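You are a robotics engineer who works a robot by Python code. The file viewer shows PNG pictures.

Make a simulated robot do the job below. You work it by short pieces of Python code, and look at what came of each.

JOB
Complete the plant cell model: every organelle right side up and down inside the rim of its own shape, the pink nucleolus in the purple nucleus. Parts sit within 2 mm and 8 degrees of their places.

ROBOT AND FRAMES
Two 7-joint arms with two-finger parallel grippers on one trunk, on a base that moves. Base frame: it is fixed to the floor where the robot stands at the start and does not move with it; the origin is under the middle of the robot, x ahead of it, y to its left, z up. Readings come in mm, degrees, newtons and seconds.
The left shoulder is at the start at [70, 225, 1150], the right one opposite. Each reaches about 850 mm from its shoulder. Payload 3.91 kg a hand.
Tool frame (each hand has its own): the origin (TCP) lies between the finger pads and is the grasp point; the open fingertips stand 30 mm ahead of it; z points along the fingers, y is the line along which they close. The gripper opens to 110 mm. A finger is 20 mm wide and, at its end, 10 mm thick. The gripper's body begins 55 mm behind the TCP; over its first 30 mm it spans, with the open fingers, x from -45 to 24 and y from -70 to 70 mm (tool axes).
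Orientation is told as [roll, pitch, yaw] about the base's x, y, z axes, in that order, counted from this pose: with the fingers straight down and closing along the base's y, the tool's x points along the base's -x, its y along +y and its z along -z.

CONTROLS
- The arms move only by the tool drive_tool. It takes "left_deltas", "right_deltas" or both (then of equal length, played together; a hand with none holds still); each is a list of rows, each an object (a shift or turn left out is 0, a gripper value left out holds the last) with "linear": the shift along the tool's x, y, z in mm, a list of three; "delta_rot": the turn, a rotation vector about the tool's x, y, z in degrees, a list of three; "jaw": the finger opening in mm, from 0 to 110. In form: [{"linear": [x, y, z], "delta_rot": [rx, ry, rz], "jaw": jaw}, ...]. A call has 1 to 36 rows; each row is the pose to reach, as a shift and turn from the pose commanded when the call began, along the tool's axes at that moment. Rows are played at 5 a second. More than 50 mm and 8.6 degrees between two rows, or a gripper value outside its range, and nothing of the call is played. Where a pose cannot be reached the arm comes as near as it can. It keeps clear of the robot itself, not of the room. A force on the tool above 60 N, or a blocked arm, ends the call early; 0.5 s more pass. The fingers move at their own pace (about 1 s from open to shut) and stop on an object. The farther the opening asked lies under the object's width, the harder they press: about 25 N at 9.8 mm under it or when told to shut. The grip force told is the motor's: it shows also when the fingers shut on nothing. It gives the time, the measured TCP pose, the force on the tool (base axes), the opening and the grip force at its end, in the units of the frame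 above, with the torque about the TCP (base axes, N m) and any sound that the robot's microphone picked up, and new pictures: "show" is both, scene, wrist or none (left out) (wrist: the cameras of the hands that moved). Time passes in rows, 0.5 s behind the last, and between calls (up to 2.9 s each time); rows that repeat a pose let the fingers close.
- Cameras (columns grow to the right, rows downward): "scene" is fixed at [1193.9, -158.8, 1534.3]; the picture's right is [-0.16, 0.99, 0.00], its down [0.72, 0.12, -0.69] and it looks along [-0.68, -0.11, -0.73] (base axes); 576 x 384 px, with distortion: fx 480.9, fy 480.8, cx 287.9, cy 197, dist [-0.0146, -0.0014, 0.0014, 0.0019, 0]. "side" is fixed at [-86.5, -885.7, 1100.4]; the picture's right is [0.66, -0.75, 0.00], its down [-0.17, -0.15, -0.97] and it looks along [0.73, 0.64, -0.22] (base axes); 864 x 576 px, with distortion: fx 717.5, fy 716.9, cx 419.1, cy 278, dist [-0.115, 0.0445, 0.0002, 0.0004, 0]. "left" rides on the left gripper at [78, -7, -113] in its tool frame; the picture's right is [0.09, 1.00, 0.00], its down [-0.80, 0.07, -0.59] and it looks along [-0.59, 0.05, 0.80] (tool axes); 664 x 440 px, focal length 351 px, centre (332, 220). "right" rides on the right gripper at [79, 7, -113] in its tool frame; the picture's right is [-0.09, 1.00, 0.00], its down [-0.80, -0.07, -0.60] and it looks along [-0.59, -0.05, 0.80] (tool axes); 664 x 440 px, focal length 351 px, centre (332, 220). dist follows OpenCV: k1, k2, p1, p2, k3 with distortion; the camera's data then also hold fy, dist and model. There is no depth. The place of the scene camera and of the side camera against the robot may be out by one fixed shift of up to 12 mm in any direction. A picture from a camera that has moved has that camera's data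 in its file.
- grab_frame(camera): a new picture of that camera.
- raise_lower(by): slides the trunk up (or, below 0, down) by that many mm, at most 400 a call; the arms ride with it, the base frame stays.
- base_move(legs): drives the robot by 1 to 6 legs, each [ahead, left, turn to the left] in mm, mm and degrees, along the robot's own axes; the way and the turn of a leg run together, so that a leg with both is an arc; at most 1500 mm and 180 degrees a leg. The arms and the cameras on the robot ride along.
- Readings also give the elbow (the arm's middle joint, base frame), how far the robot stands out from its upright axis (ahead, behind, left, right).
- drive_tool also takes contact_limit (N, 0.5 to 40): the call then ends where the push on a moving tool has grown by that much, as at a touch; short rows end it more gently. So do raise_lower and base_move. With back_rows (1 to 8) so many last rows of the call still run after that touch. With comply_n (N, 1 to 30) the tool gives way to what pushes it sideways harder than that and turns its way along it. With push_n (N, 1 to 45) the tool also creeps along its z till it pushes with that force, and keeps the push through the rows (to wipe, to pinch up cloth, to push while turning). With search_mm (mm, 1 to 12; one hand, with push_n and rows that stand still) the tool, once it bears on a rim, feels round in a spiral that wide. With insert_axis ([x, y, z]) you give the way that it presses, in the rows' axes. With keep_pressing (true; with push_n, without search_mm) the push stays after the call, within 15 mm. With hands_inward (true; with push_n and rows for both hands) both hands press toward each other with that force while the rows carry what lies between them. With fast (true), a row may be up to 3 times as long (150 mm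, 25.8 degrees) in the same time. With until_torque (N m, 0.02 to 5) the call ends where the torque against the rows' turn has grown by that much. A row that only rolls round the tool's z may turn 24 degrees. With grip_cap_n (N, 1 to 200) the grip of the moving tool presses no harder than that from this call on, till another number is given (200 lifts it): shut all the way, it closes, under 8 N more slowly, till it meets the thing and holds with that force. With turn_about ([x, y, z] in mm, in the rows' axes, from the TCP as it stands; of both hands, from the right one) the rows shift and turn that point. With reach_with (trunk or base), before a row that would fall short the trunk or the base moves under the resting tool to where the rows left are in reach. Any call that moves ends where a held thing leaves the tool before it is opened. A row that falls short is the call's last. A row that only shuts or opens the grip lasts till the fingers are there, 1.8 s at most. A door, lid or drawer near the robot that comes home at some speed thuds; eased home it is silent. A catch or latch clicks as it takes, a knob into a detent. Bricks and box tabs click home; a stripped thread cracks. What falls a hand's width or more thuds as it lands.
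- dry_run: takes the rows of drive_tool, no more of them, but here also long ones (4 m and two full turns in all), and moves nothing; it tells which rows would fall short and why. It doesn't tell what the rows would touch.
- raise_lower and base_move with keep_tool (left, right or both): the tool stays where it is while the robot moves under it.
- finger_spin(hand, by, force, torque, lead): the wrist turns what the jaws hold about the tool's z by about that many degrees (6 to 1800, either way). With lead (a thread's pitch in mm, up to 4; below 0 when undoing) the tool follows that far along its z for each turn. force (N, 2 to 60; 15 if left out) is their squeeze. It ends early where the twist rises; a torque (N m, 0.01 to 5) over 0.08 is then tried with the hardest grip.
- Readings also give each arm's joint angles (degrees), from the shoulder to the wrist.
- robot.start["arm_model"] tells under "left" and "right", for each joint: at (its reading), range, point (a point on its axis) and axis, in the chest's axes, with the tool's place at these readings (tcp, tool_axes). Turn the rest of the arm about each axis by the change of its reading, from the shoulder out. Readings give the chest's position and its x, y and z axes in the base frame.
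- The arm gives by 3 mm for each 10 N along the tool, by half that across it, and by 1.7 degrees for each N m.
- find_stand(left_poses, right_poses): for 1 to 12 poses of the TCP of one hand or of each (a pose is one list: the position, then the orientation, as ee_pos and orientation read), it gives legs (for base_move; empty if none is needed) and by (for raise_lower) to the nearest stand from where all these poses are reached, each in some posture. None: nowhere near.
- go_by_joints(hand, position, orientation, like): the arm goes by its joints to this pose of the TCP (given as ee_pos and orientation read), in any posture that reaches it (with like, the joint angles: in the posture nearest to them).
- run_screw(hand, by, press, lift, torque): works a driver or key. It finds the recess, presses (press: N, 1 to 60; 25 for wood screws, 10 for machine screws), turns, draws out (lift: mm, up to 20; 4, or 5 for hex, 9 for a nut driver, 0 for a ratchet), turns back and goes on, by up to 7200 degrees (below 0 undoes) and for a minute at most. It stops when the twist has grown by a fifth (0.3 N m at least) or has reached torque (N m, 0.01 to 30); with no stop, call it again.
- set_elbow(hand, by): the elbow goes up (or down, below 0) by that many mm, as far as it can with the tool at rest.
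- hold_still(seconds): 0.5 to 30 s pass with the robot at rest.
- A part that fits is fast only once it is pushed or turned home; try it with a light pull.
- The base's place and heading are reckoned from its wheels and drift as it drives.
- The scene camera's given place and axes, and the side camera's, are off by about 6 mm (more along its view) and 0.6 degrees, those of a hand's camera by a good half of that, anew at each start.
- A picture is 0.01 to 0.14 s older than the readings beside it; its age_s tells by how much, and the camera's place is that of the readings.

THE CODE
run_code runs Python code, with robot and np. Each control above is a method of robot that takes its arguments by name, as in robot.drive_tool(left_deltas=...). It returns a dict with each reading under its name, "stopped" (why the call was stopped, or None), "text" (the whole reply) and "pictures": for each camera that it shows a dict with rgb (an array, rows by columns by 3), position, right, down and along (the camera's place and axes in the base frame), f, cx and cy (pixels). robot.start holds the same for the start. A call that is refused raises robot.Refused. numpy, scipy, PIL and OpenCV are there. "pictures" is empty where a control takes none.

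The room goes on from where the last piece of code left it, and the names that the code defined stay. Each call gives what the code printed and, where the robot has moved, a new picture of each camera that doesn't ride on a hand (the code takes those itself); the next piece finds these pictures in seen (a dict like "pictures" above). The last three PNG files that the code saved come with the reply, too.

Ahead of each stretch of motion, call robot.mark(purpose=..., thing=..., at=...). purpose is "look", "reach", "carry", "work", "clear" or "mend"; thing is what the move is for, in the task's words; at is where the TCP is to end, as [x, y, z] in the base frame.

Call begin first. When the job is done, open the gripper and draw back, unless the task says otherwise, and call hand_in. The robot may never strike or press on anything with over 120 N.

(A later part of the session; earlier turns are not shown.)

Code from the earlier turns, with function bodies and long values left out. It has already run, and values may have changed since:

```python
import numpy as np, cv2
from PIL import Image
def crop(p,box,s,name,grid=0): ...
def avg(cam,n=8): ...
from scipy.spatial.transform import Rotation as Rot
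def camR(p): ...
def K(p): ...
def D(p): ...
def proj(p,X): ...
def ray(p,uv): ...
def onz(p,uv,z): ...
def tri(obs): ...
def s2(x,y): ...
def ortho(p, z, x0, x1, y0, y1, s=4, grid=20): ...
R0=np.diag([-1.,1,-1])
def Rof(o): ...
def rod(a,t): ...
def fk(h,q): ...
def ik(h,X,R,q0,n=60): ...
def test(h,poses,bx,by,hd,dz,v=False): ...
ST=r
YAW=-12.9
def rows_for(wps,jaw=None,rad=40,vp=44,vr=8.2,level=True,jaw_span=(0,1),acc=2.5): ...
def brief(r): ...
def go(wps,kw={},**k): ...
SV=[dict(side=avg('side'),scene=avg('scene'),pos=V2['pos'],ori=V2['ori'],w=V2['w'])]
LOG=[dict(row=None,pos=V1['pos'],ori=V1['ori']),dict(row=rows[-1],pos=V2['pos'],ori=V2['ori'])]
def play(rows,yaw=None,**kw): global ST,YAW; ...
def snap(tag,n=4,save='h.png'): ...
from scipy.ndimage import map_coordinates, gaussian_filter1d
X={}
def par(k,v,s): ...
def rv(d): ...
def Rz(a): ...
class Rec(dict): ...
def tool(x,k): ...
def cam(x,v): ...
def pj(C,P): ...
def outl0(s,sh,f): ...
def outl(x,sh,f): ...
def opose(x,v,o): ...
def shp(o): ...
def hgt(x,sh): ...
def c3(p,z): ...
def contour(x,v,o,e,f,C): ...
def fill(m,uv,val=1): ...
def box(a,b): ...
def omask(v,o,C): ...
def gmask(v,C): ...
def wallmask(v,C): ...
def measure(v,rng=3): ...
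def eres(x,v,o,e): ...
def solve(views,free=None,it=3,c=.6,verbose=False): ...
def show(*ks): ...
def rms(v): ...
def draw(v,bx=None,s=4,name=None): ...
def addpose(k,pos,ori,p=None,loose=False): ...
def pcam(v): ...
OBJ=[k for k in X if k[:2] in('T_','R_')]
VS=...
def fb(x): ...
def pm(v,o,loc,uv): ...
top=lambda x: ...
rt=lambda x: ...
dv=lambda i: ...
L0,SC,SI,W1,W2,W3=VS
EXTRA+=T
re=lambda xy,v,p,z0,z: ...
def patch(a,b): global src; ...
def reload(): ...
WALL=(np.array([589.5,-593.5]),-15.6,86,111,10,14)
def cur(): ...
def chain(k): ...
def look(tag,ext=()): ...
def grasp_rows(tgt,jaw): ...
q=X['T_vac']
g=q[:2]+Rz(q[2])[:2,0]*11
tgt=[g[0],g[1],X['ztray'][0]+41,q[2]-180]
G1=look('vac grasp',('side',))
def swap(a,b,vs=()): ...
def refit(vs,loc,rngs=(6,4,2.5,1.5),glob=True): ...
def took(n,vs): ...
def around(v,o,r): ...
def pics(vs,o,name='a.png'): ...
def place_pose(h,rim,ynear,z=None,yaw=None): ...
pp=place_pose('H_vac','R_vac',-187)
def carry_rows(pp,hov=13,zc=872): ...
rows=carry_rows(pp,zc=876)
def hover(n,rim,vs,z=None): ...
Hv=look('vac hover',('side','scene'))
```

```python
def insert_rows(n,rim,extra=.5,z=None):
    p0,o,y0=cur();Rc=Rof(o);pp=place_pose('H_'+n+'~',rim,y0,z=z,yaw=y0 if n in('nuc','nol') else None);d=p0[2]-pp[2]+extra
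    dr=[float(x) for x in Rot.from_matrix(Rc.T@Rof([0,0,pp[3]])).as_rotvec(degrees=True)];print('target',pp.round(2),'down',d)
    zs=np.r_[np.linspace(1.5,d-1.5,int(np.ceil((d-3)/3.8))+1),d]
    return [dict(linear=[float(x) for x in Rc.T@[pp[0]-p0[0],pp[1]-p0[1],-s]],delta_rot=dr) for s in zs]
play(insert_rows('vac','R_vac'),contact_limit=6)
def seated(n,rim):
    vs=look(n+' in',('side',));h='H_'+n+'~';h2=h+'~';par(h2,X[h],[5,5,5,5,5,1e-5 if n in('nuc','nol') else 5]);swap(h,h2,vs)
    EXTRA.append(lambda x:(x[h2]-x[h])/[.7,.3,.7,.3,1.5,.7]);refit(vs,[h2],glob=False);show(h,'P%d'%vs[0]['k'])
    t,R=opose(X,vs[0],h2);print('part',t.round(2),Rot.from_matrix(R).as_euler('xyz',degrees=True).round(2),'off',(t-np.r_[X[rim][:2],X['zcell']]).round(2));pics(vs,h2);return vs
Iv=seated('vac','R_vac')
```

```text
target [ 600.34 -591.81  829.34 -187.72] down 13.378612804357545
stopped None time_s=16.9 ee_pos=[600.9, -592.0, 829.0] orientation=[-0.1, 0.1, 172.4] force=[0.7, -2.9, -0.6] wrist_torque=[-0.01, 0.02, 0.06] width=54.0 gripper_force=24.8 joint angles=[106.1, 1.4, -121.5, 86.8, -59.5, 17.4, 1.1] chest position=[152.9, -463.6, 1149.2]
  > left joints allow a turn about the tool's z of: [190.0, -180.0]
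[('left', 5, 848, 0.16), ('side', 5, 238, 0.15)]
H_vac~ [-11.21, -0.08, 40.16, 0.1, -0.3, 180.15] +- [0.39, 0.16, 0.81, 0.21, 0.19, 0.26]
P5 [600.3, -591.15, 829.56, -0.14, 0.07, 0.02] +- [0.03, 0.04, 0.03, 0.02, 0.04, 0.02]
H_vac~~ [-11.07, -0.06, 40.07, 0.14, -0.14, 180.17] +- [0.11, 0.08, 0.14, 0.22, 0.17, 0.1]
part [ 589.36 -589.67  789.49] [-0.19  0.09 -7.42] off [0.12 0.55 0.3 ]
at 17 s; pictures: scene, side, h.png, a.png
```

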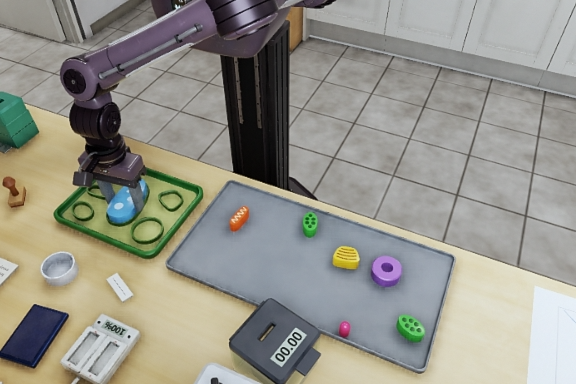

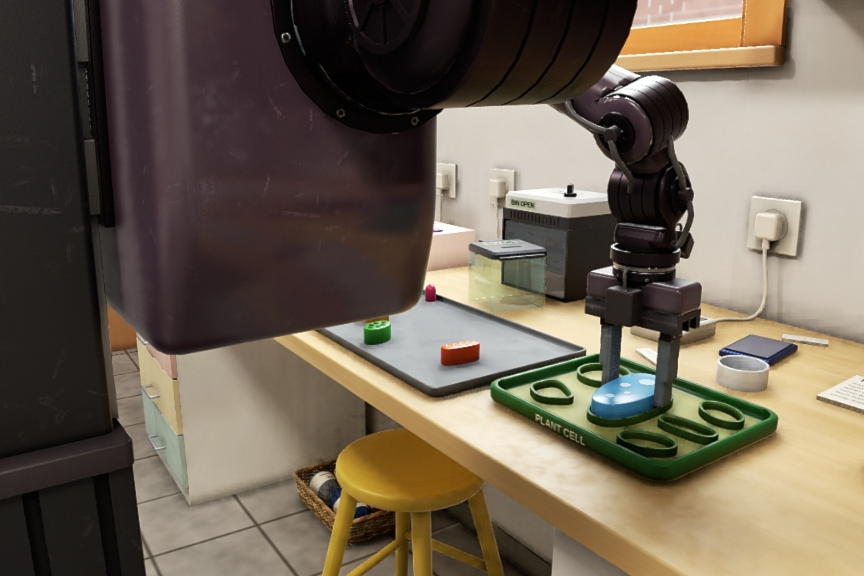

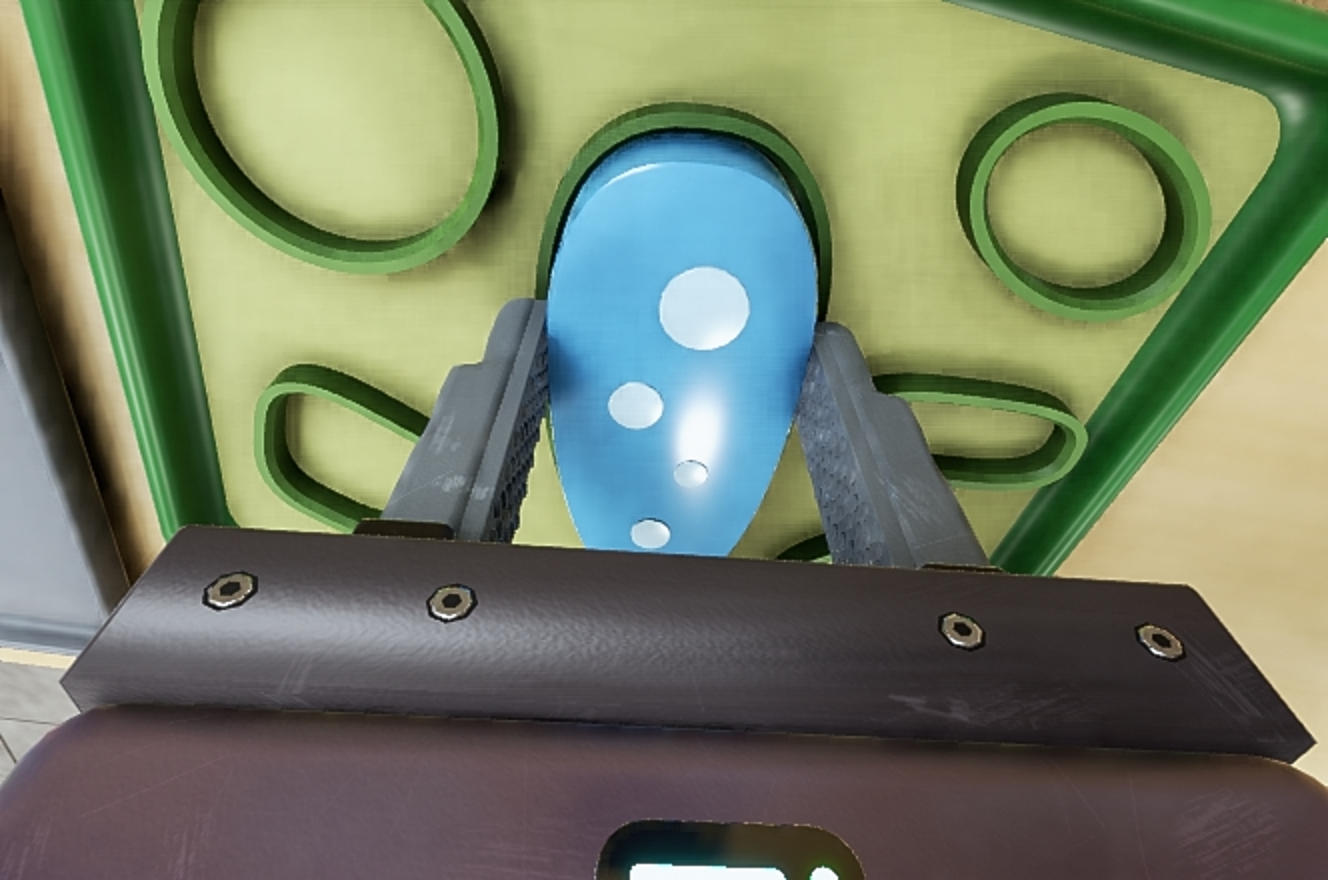

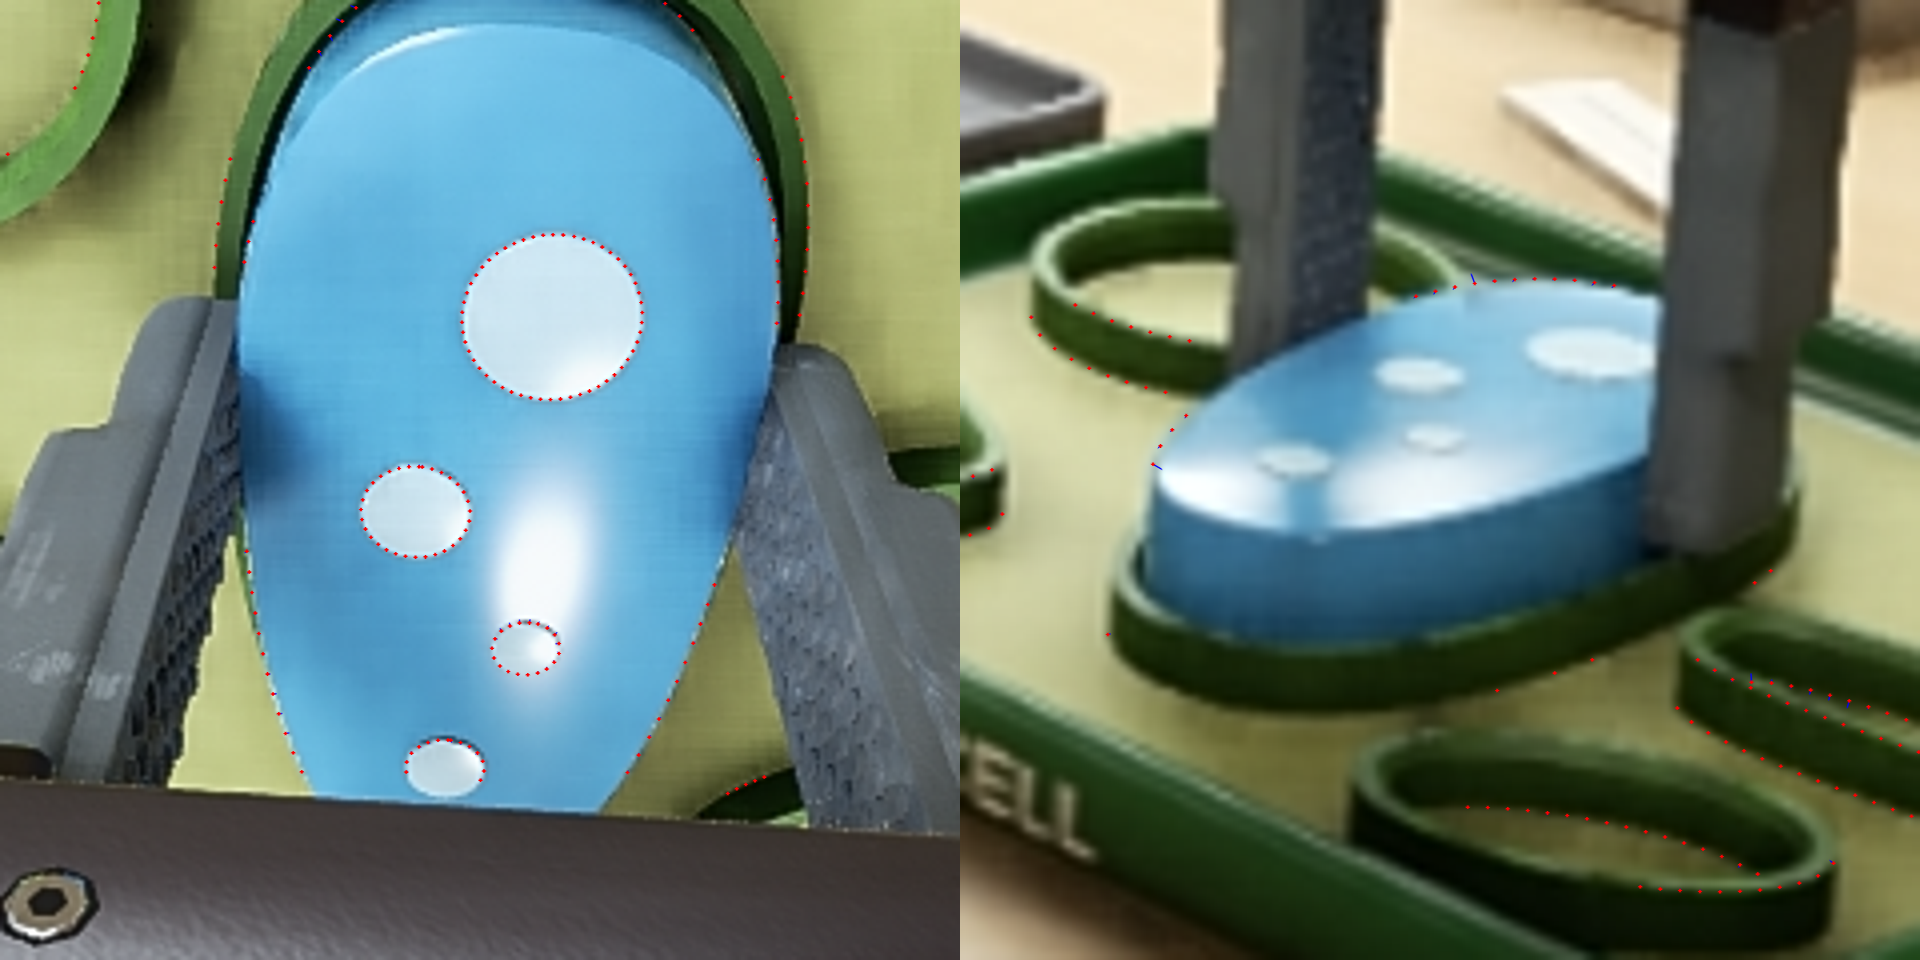

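```python
def release(n,thing,open_by=9,up=26):
    p0,o,y0=cur();h=[k for k in OBJ if k.startswith('H_')][0];t,R=opose(X,VS[-1],h)
    robot.mark(purpose='clear',thing=thing,at=[float(p0[0]),float(p0[1]),float(p0[2]+up)])
    rows=[dict(jaw=float(ST['left_width']+open_by))]+rows_for([[p0[0],p0[1],p0[2]+up,y0]],vp=30,acc=2)
    play(rows)
    par('F_'+n,np.r_[t,0,0,np.degrees(np.arctan2(R[1,0],R[0,0]))],[1,1,1,1,1,1e-5 if n in('nuc','nol') else 2]);swap(h,'F_'+n)
def reach_rows(n,ynear,jaw,shut,off=(0,0),dz=41,zc=868,yaw=None):
    q=X['T_'+n];g=q[:2]+Rz(q[2])[:2,:2]@off;p0,o,y0=cur()
    if yaw is None: yaw=q[2]+180*round((ynear-q[2])/180)
    d=g-p0[:2];d=d/np.linalg.norm(d);tgt=[g[0],g[1],X['ztray'][0]+dz,yaw]
    rows=rows_for([[p0[0]+25*d[0],p0[1]+25*d[1],zc,y0+(yaw-y0)*.05],[g[0],g[1],zc,yaw],tgt],jaw=jaw,rad=25,acc=3)
    if shut is not None: rows.append(dict(rows[-1],jaw=float(shut)))
    print(np.round(tgt,1),len(rows));return rows,tgt
def checked(rows,yaw,**kw):
    d=robot.dry_run(left_deltas=rows)
    if 'every row is in reach' not in d['text']: raise Exception(d['text'])
    return play(rows,yaw,**kw)
release('vac','vacuole (blue organelle)')
rows,tgt=reach_rows('mit',-200,38,8)
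robot.mark(purpose='reach',thing='mitochondrion (orange organelle)',at=[float(t) for t in tgt[:3]])
checked(rows,tgt[3])
G=look('mit grasp',('side',));took('mit',G);pics(G,'H_mit');show('F_')
```

```text
stopped None time_s=19.4 ee_pos=[600.3, -589.9, 855.9] orientation=[-0.1, 0.1, 172.4] force=[-0.5, -0.7, -0.3] wrist_torque=[0.0, 0.06, -0.02] width=63.1 gripper_force=0.0 joint angles=[109.5, 2.0, -120.5, 88.3, -60.7, 20.1, 1.7] chest position=[152.7, -463.1, 1149.1]
  > left joints allow a turn about the tool's z of: [190.0, -180.0]
[ 597.2 -354.1  826.8 -201.7] 11
stopped None time_s=22.7 ee_pos=[596.9, -353.4, 826.0] orientation=[0.0, -0.3, 158.2] force=[0.4, 0.4, 0.4] wrist_torque=[0.0, 0.03, 0.0] width=17.9 gripper_force=24.3 joint angles=[110.8, 45.1, -127.5, 116.3, -63.8, 3.5, -31.6] chest position=[151.9, -461.2, 1149.9]
  > left joints allow a turn about the tool's z of: [140.0, -210.0]
[('left', 7, 132, 0.15), ('side', 7, 253, 0.15)]
he [77.74, -9.63, -109.63, -0.13, -0.23, -0.01] +- [0.43, 0.26, 0.73, 0.06, 0.07, 0.09]
ztray [785.7] +- [0.64]
zcell [789.02] +- [0.63]
T_mit [597.28, -354.26, -21.65] +- [0.41, 0.4, 0.55]
P7 [596.7, -354.0, 825.97, 0.07, 0.09, 0.09] +- [0.42, 0.41, 0.35, 0.09, 0.1, 0.08]
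H_mit [1.11, -0.05, 40.27, -0.0, 0.4, -179.84] +- [0.31, 0.16, 0.65, 0.21, 0.22, 0.3]
F_vac [589.34, -589.99, 789.03, 0.14, 0.27, -6.81] +- [0.92, 0.62, 0.72, 0.92, 0.7, 1.03]
at 23 s; pictures: scene, side, h.png, a.png
```

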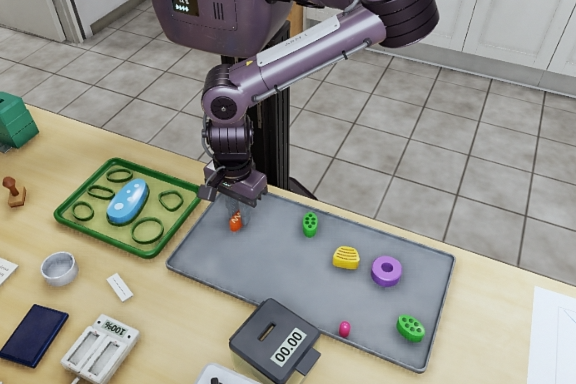

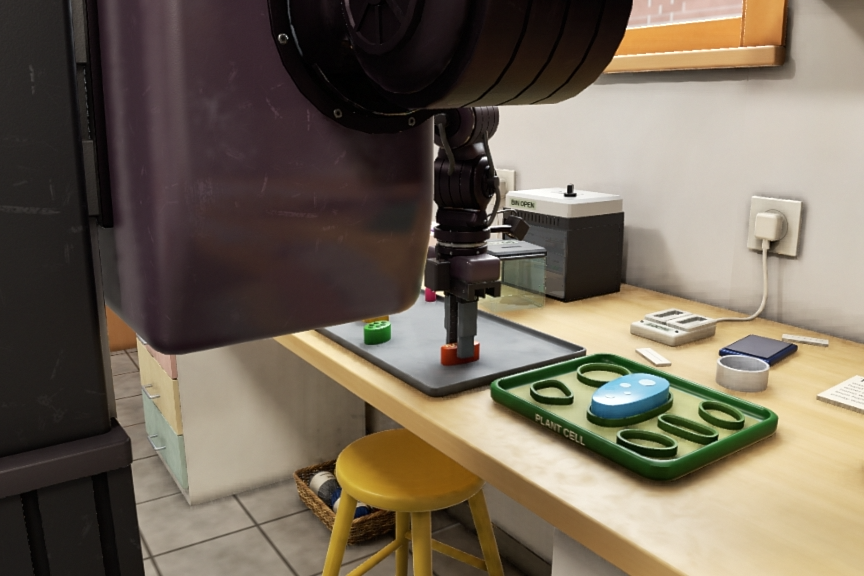

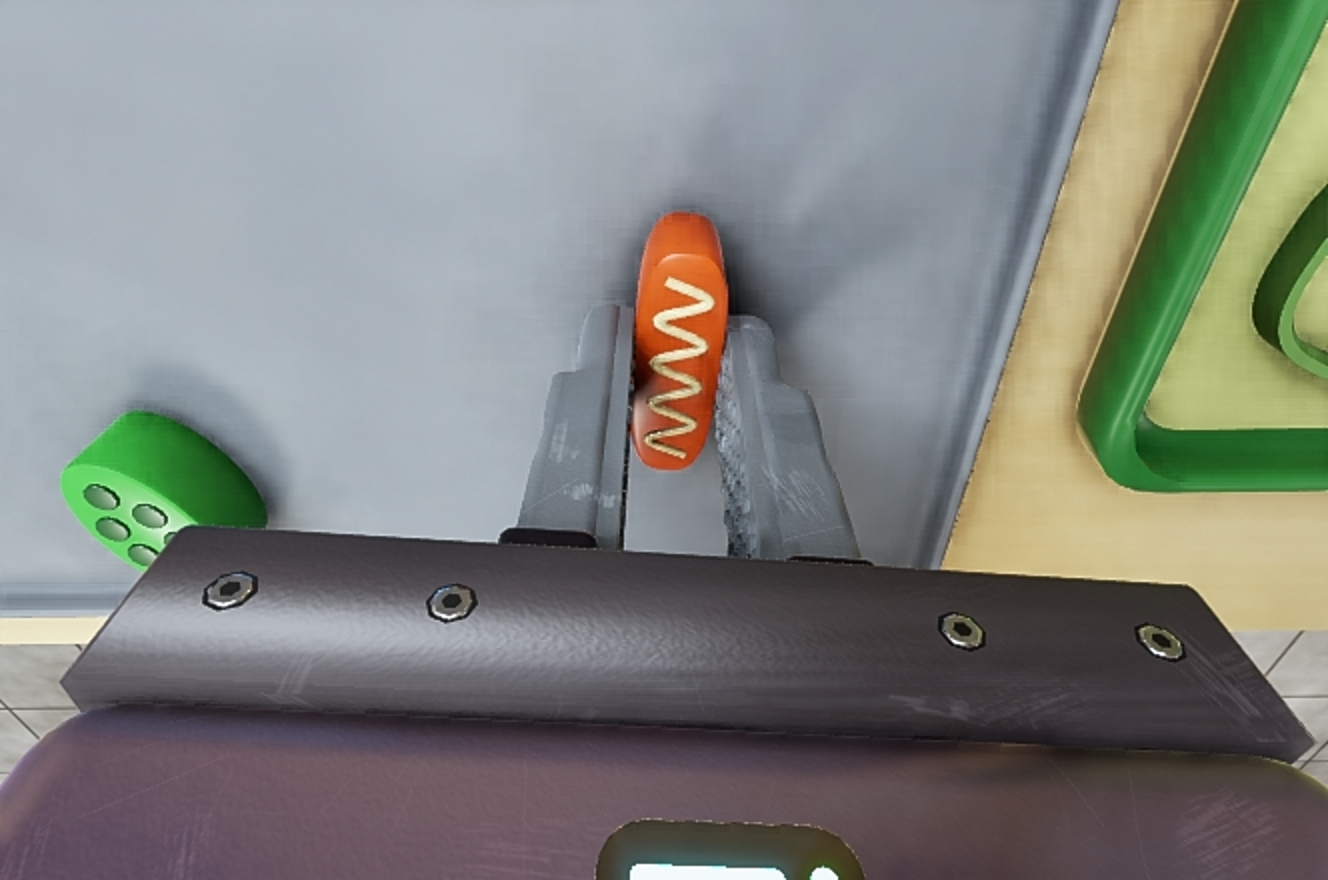

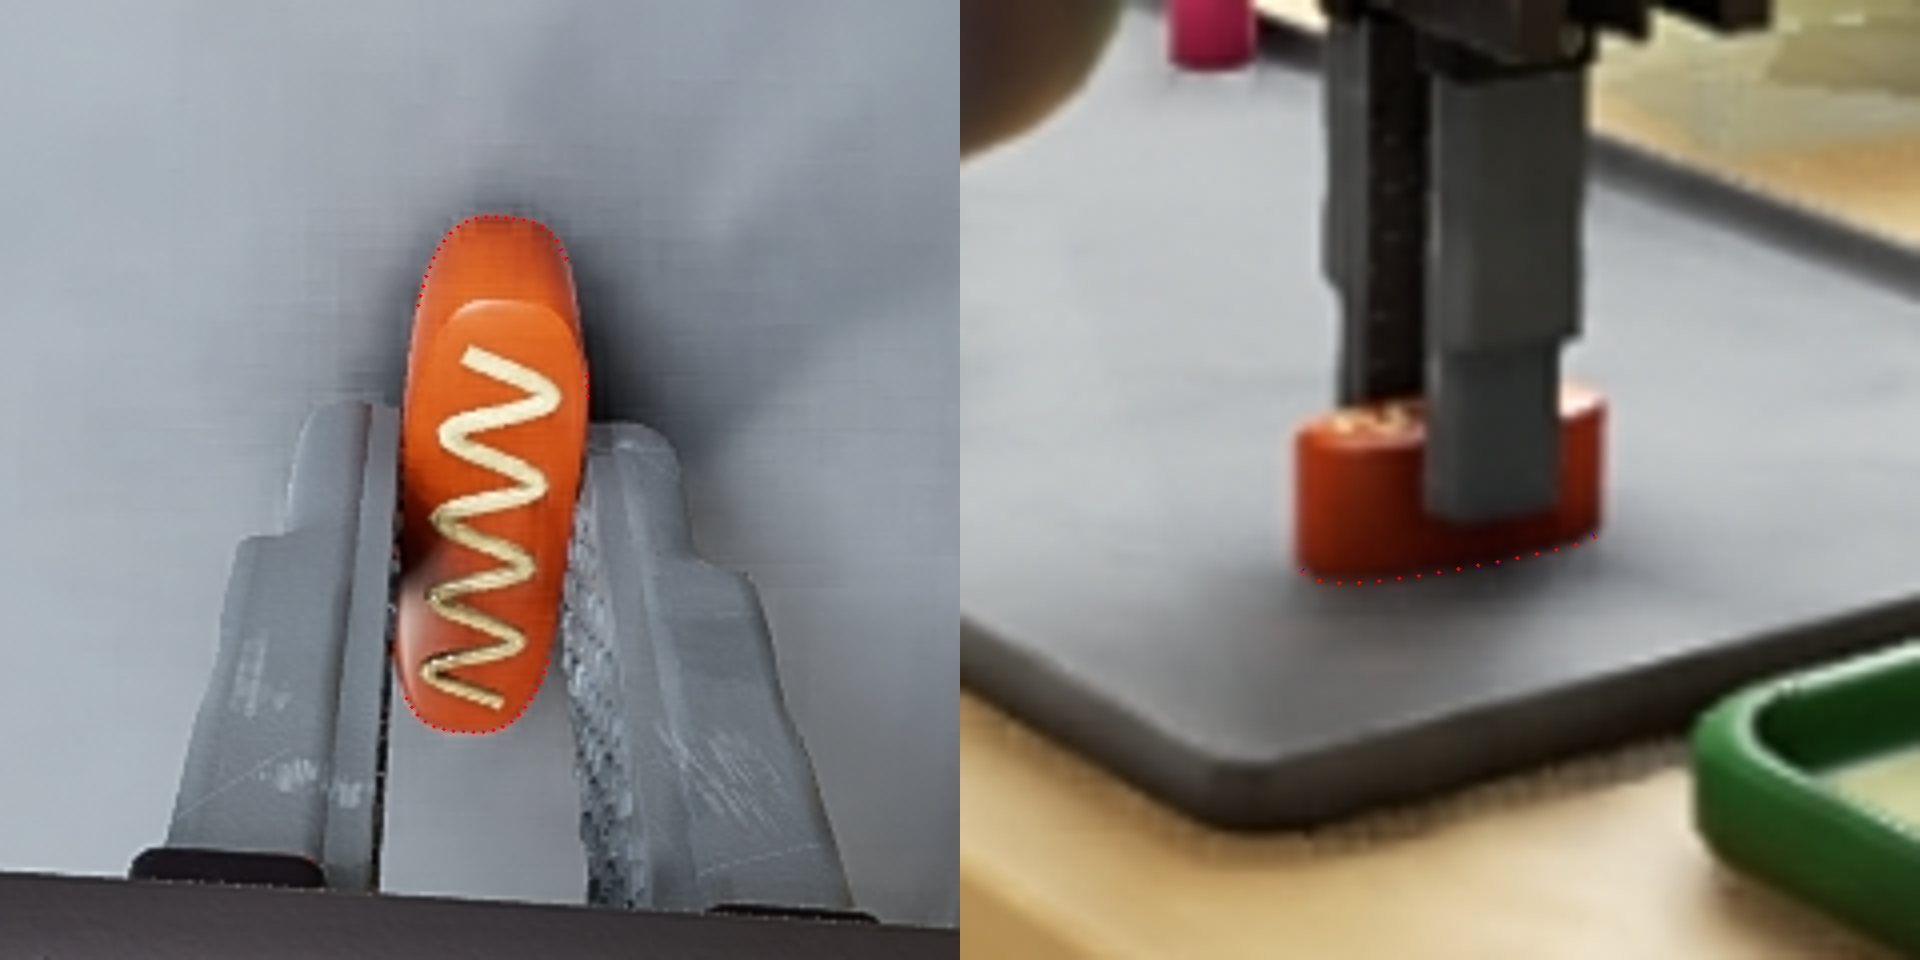

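```python
pp=place_pose('H_mit','R_mit',-100);print(pp)
robot.mark(purpose='carry',thing='mitochondrion (orange organelle)',at=[float(t) for t in pp[:3]])
checked(carry_rows(pp,zc=878),pp[3])
Hv=look('mit hover',('side','scene'));hover('mit','R_mit',Hv);show('F_')
```

```text
[ 568.92755146 -663.79162763  829.28135297 -100.70425854]
stopped None time_s=26.4 ee_pos=[570.4, -664.8, 841.2] orientation=[0.1, -0.1, -100.9] force=[0.2, 0.0, -0.7] wrist_torque=[-0.01, 0.04, 0.01] width=17.9 gripper_force=24.1 joint angles=[101.1, -9.6, -112.9, 74.5, -68.5, 16.7, 87.2] chest position=[152.0, -465.3, 1150.6]
  > left joints allow a turn about the tool's z of: [120.0, -90.0]
[('left', 8, 631, 0.11), ('side', 8, 217, 0.16), ('scene', 8, 286, 0.17)]
he [77.56, -9.52, -109.38, -0.12, -0.23, 0.02] +- [0.35, 0.22, 0.65, 0.05, 0.06, 0.07]
ztray [785.45] +- [0.6]
zcell [788.7] +- [0.59]
rim [0.57, 4.7, 8.54, 2.14] +- [0.06, 0.06, 0.05, 0.06]
R_mit [569.04, -662.48, 79.47] +- [0.36, 0.36, 0.22]
rim2 [0.67, 6.93] +- [0.07, 0.11]
H_mit [0.92, -0.04, 40.39, -0.03, 0.38, -179.98] +- [0.26, 0.15, 0.59, 0.2, 0.21, 0.27]
P8 [569.99, -664.57, 842.71, -0.07, 0.02, -0.02] +- [0.36, 0.35, 0.3, 0.08, 0.07, 0.06]
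H_mit~ [1.0, -0.05, 40.31, -0.02, -0.01, -180.11] +- [0.28, 0.15, 0.6, 0.24, 0.68, 0.27]
part [ 570.17 -663.71  802.4 ] [-7.000e-02  1.800e-01  7.897e+01] off [ 1.13 -1.23 13.69]
F_vac [589.05, -589.82, 788.81, -0.24, 0.2, -7.39] +- [0.37, 0.33, 0.62, 0.54, 0.33, 0.27]
at 26 s; pictures: scene, side, h.png, a.png
```

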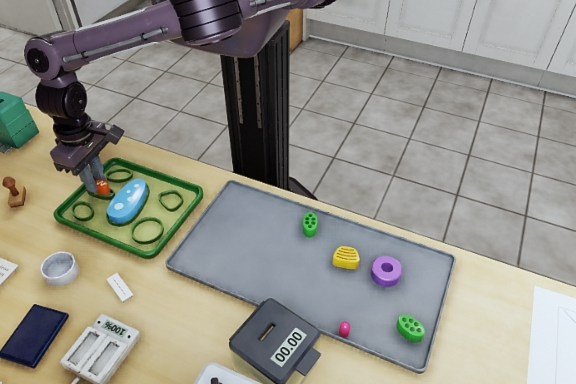

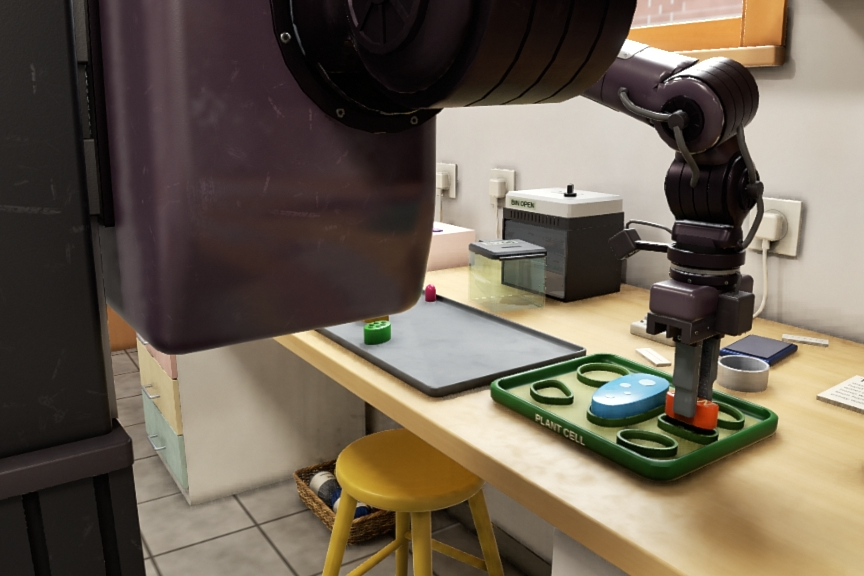

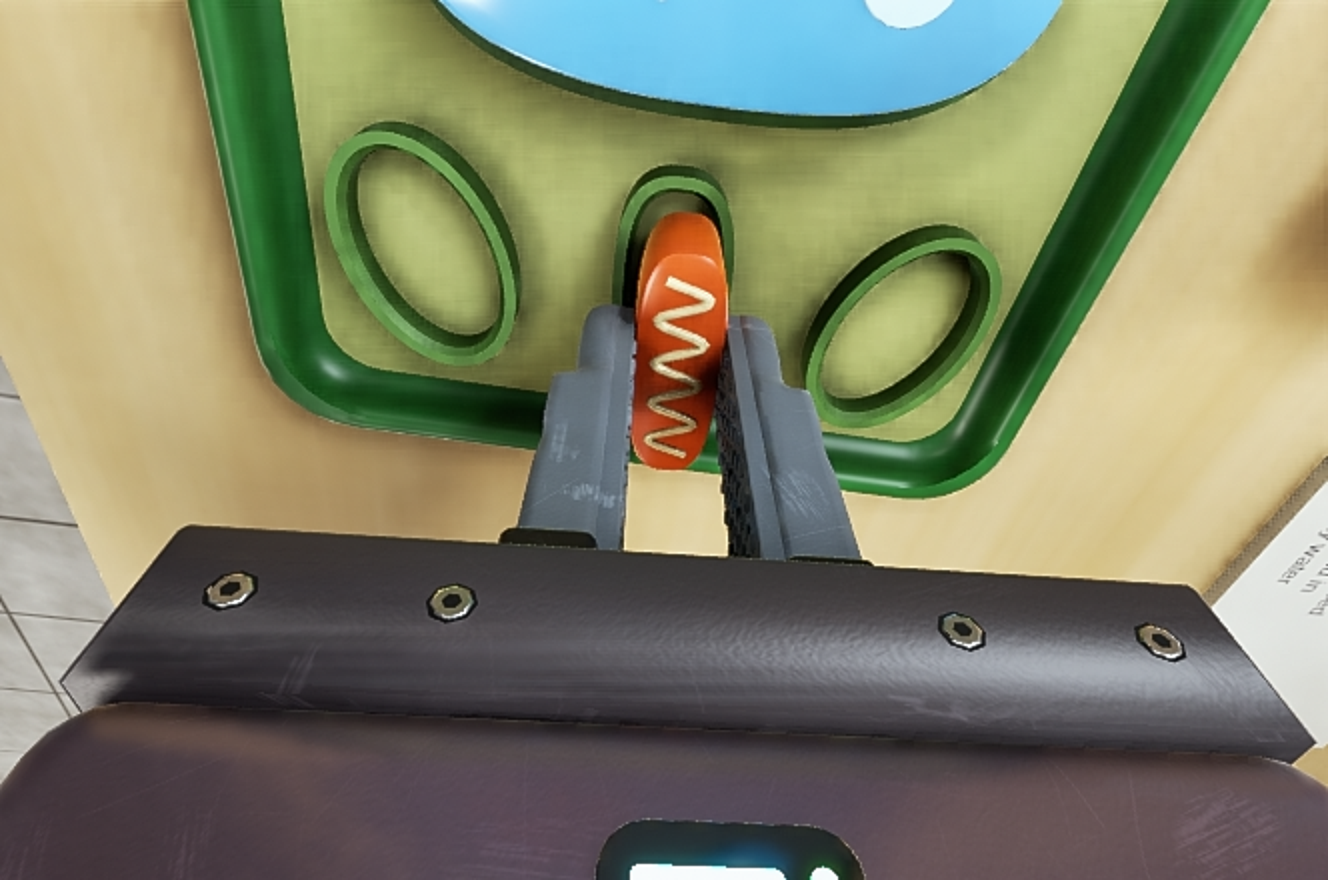

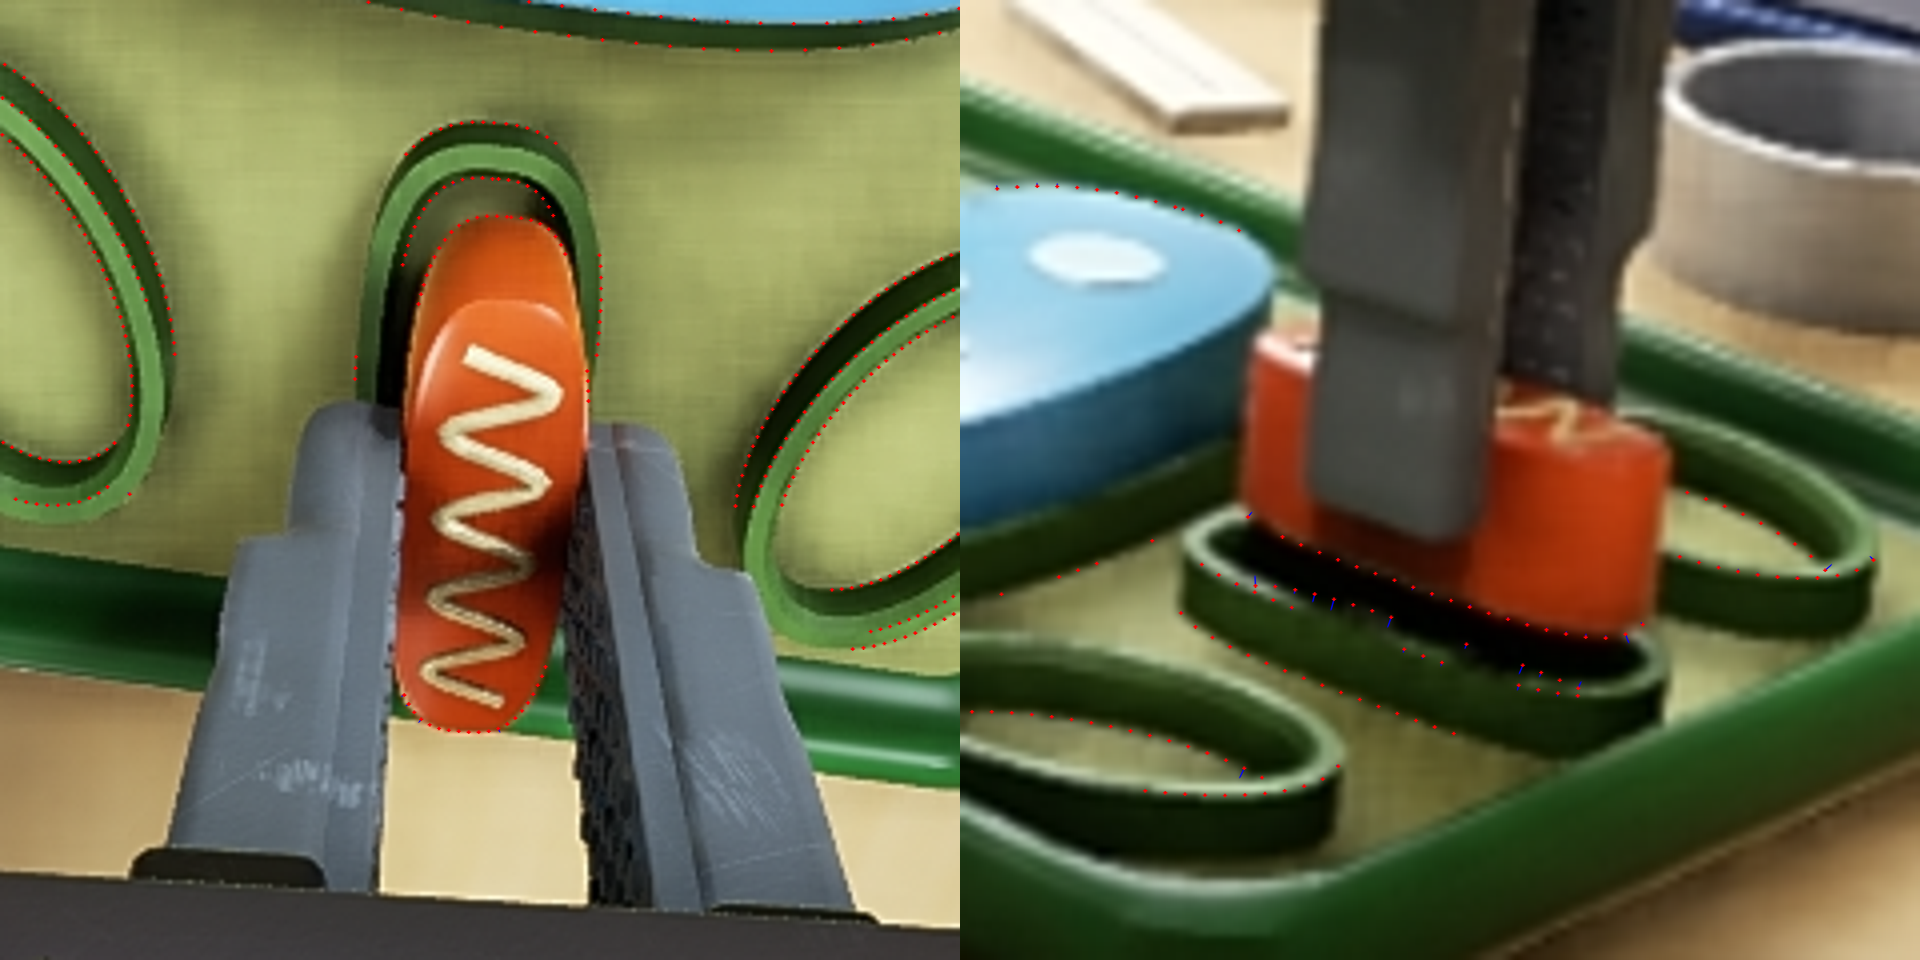

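```python
def again(vs,n,rim,z=None):
    for v in vs:
        new=avg(v['cam'],3)['rgb'];print(v['cam'],np.abs(new.astype(float)-v['rgb']).mean().round(2));v['rgb']=new
    h2='H_'+n+'~';refit(vs,[h2],glob=False);show('P%d'%vs[0]['k'])
    t,R=opose(X,vs[0],h2);print('part',t.round(2),Rot.from_matrix(R).as_euler('xyz',degrees=True).round(2),'off',(t-np.r_[X[rim][:2],X['zcell']]).round(2))
again(Hv,'mit','R_mit');print(robot.grab_frame(camera='left')['text'])
```

```text
left 4.69
side 0.5
scene 0.49
[('left', 8, 631, 0.11), ('side', 8, 221, 0.15), ('scene', 8, 288, 0.18)]
P8 [569.99, -664.57, 842.71, -0.07, 0.02, -0.02] +- [0.06, 0.04, 0.05, 0.06, 0.05, 0.03]
part [ 570.18 -663.71  802.39] [-7.000e-02  1.300e-01  7.899e+01] off [ 1.13 -1.23 13.68]
taken
at 26 s; pictures: none, as the robot has not moved
```

```python
def insert_rows(n,rim,extra=.7,z=None,gain=.85):
    p0,o,y0=cur();Rc=Rof(o);pp=place_pose('H_'+n+'~',rim,y0,z=z,yaw=y0 if n in('nuc','nol') else None);d=p0[2]-pp[2]+extra
    dr=[float(x) for x in Rot.from_matrix(Rc.T@Rof([0,0,pp[3]])).as_rotvec(degrees=True)];print('target',pp.round(2),'down',d)
    zs=np.r_[np.linspace(1.5,d-1.5,int(np.ceil((d-3)/3.9))+1),d]
    return [dict(linear=[float(x) for x in Rc.T@[gain*(pp[0]-p0[0]),gain*(pp[1]-p0[1]),-s]],delta_rot=dr) for s in zs]
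play(insert_rows('mit','R_mit'),contact_limit=6);Iv=seated('mit','R_mit')
```

```text
target [ 568.9  -663.47  829.02 -100.44] down 14.385146913041307
stopped None time_s=27.8 ee_pos=[569.1, -664.0, 828.9] orientation=[-0.1, 0.0, -100.4] force=[-1.4, 1.8, 2.4] wrist_torque=[0.04, 0.07, -0.05] width=17.9 gripper_force=24.3 joint angles=[99.5, -10.0, -113.8, 73.6, -67.8, 15.8, 87.2] chest position=[151.7, -465.2, 1150.6]
  > left joints allow a turn about the tool's z of: [110.0, -90.0]
[('left', 9, 629, 0.11), ('side', 9, 169, 0.12)]
H_mit~ [1.0, -0.04, 40.32, -0.02, 0.04, -180.09] +- [0.13, 0.07, 0.15, 0.14, 0.62, 0.19]
P9 [569.3, -663.73, 829.11, -0.05, -0.06, -0.11] +- [0.04, 0.03, 0.04, 0.04, 0.04, 0.02]
H_mit~~ [0.69, -0.01, 40.49, -0.11, 0.68, -180.12] +- [0.29, 0.1, 0.37, 0.27, 1.11, 0.24]
part [ 569.39 -663.07  788.62] [ 0.15 -0.64 79.37] off [ 0.34 -0.6  -0.08]
at 28 s; pictures: scene, side, h.png, a.png
```

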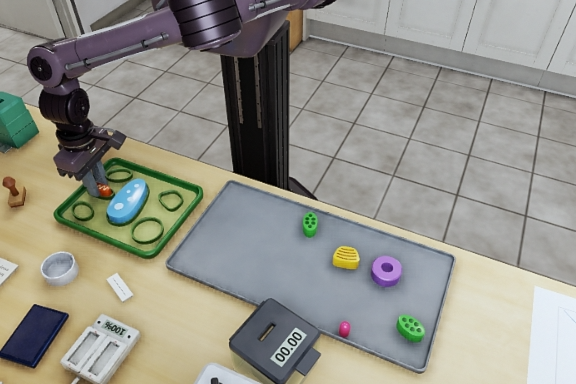

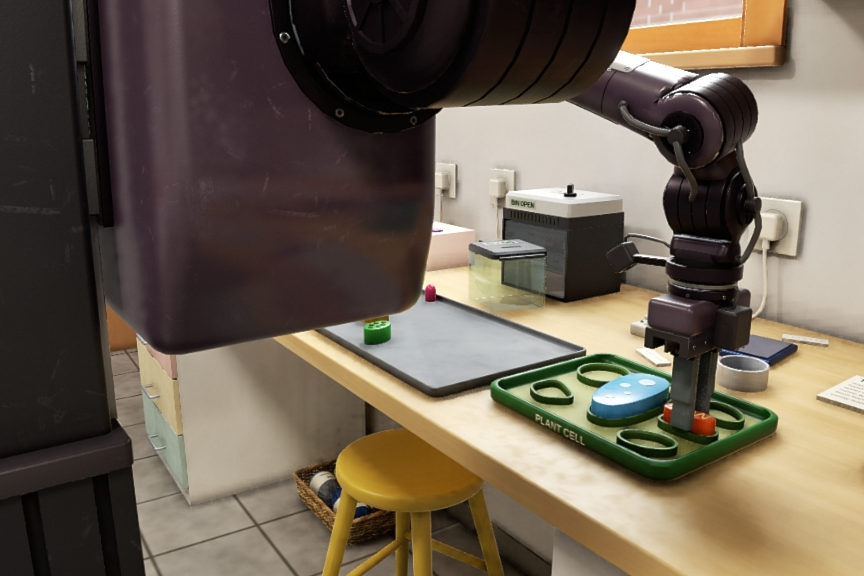

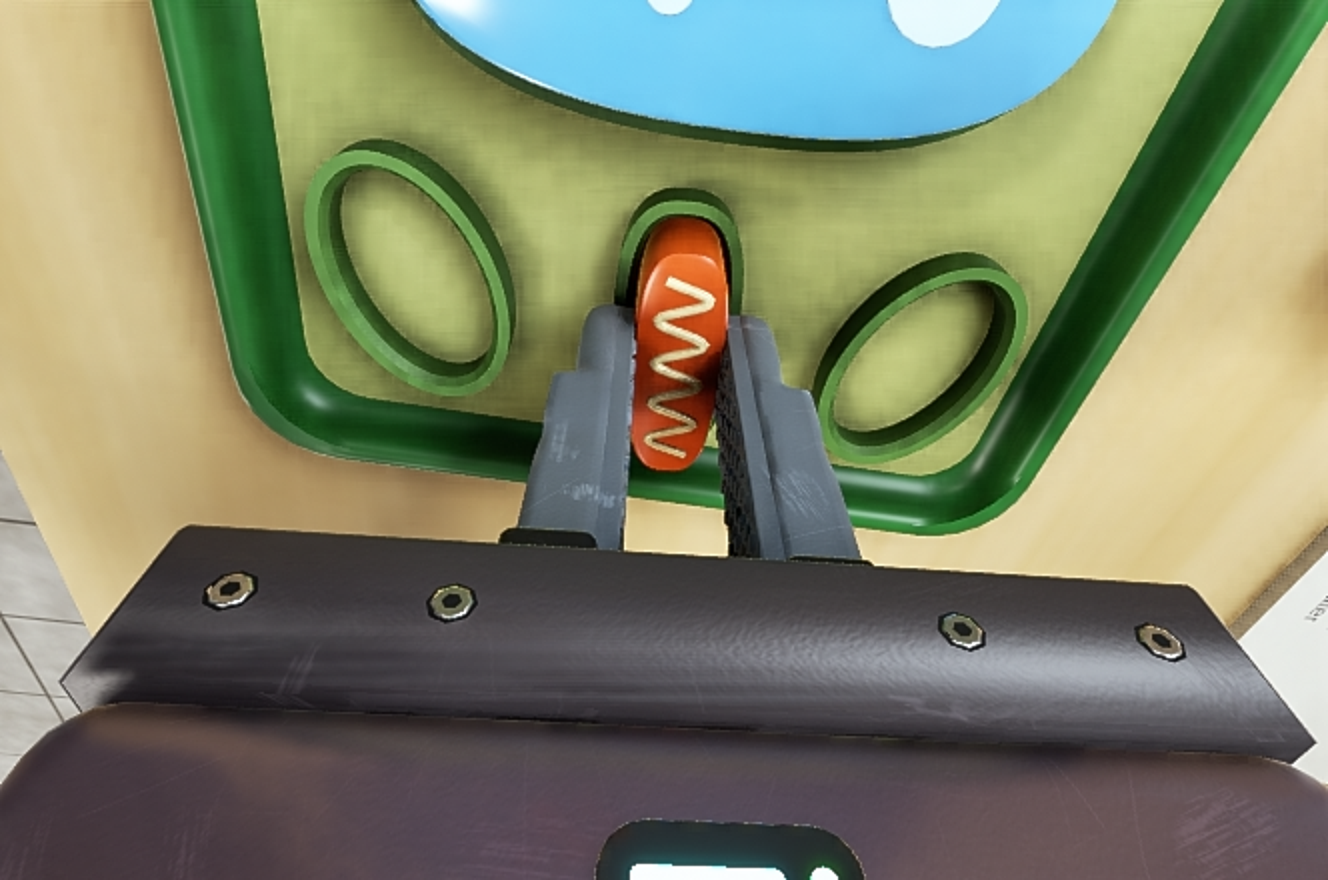

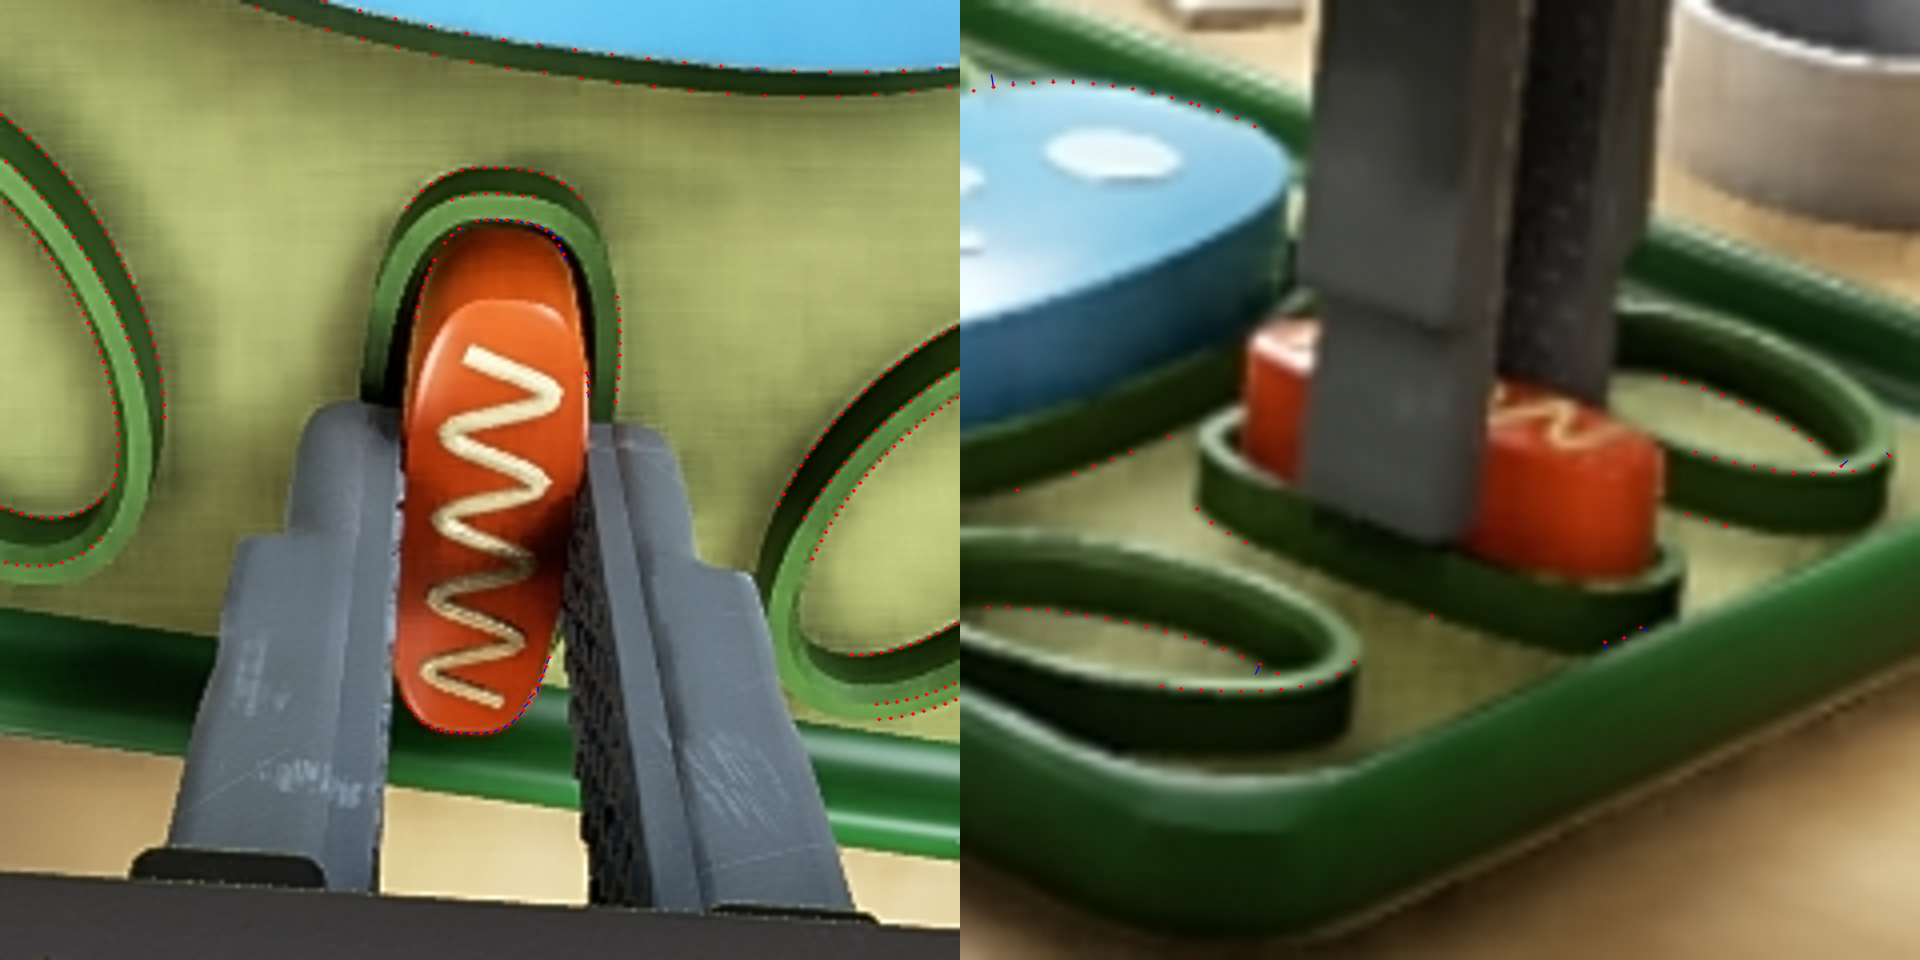

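```python
patch("if o[0] in'CF' else['b']","if o[0] in'CF' or o.endswith('~~') else['b']");reload()
for v in VS:
    if v.get('tag','').endswith(' in'): measure(v,1.3)
def sect(v,vv,us):
    c,a=WALL[:2];P=np.c_[us,np.full(len(us),vv),np.zeros(len(us))]@Rz(a).T+np.r_[c,X['zcell']];uv=pj(cam(X,v),P)
    return np.stack([map_coordinates(v['rgb'][...,i].astype(float),[uv[:,1],uv[:,0]],order=1) for i in range(3)],1)
us=np.arange(-150,150,1/6);ims=[]
for v in [W2,Hv[0],Iv[0],SI,SC]:
    print(v['cam'],(Rz(WALL[1]).T@(cam(X,v)[0]-np.r_[WALL[0],X['zcell']])).round(1))
    a=np.array([sect(v,vv,us) for vv in np.arange(-90,-58,1/6)]).astype(np.uint8)
    for u in range(-140,150,10): a[:14,(u+150)*6]=(255,0,0);cv2.putText(a,str(u),((u+150)*6+2,12),0,.4,(255,0,0),1)
    ims.append(a)
Image.fromarray(np.vstack(ims)).save('a.png')
for k in X:
    if k[:2]=='R_': print(k,(Rz(WALL[1])[:2,:2].T@(X[k][:2]-WALL[0])).round(1),X[k][2]-WALL[1])
```

```text
left [-47.2 140.8 295.4]
left [-15.7   3.1 163.1]
left [-16.9   3.4 149.7]
side [-574.1 -467.7  307.6]
scene [471.2 580.5 738.1]
R_vac [-1.1  3. ] 7.976342214579886
R_mit [ -1.2 -71.9] 95.06842851802672
R_chlA [-59.1 -68.9] 115.04664124708445
R_chlB [ 56.8 -70.9] 70.06207582852137
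R_gol [-46.1  77. ] -115.04912750459505
R_nuc [42.8 79.9] 15.6
at 28 s; pictures: a.png
```

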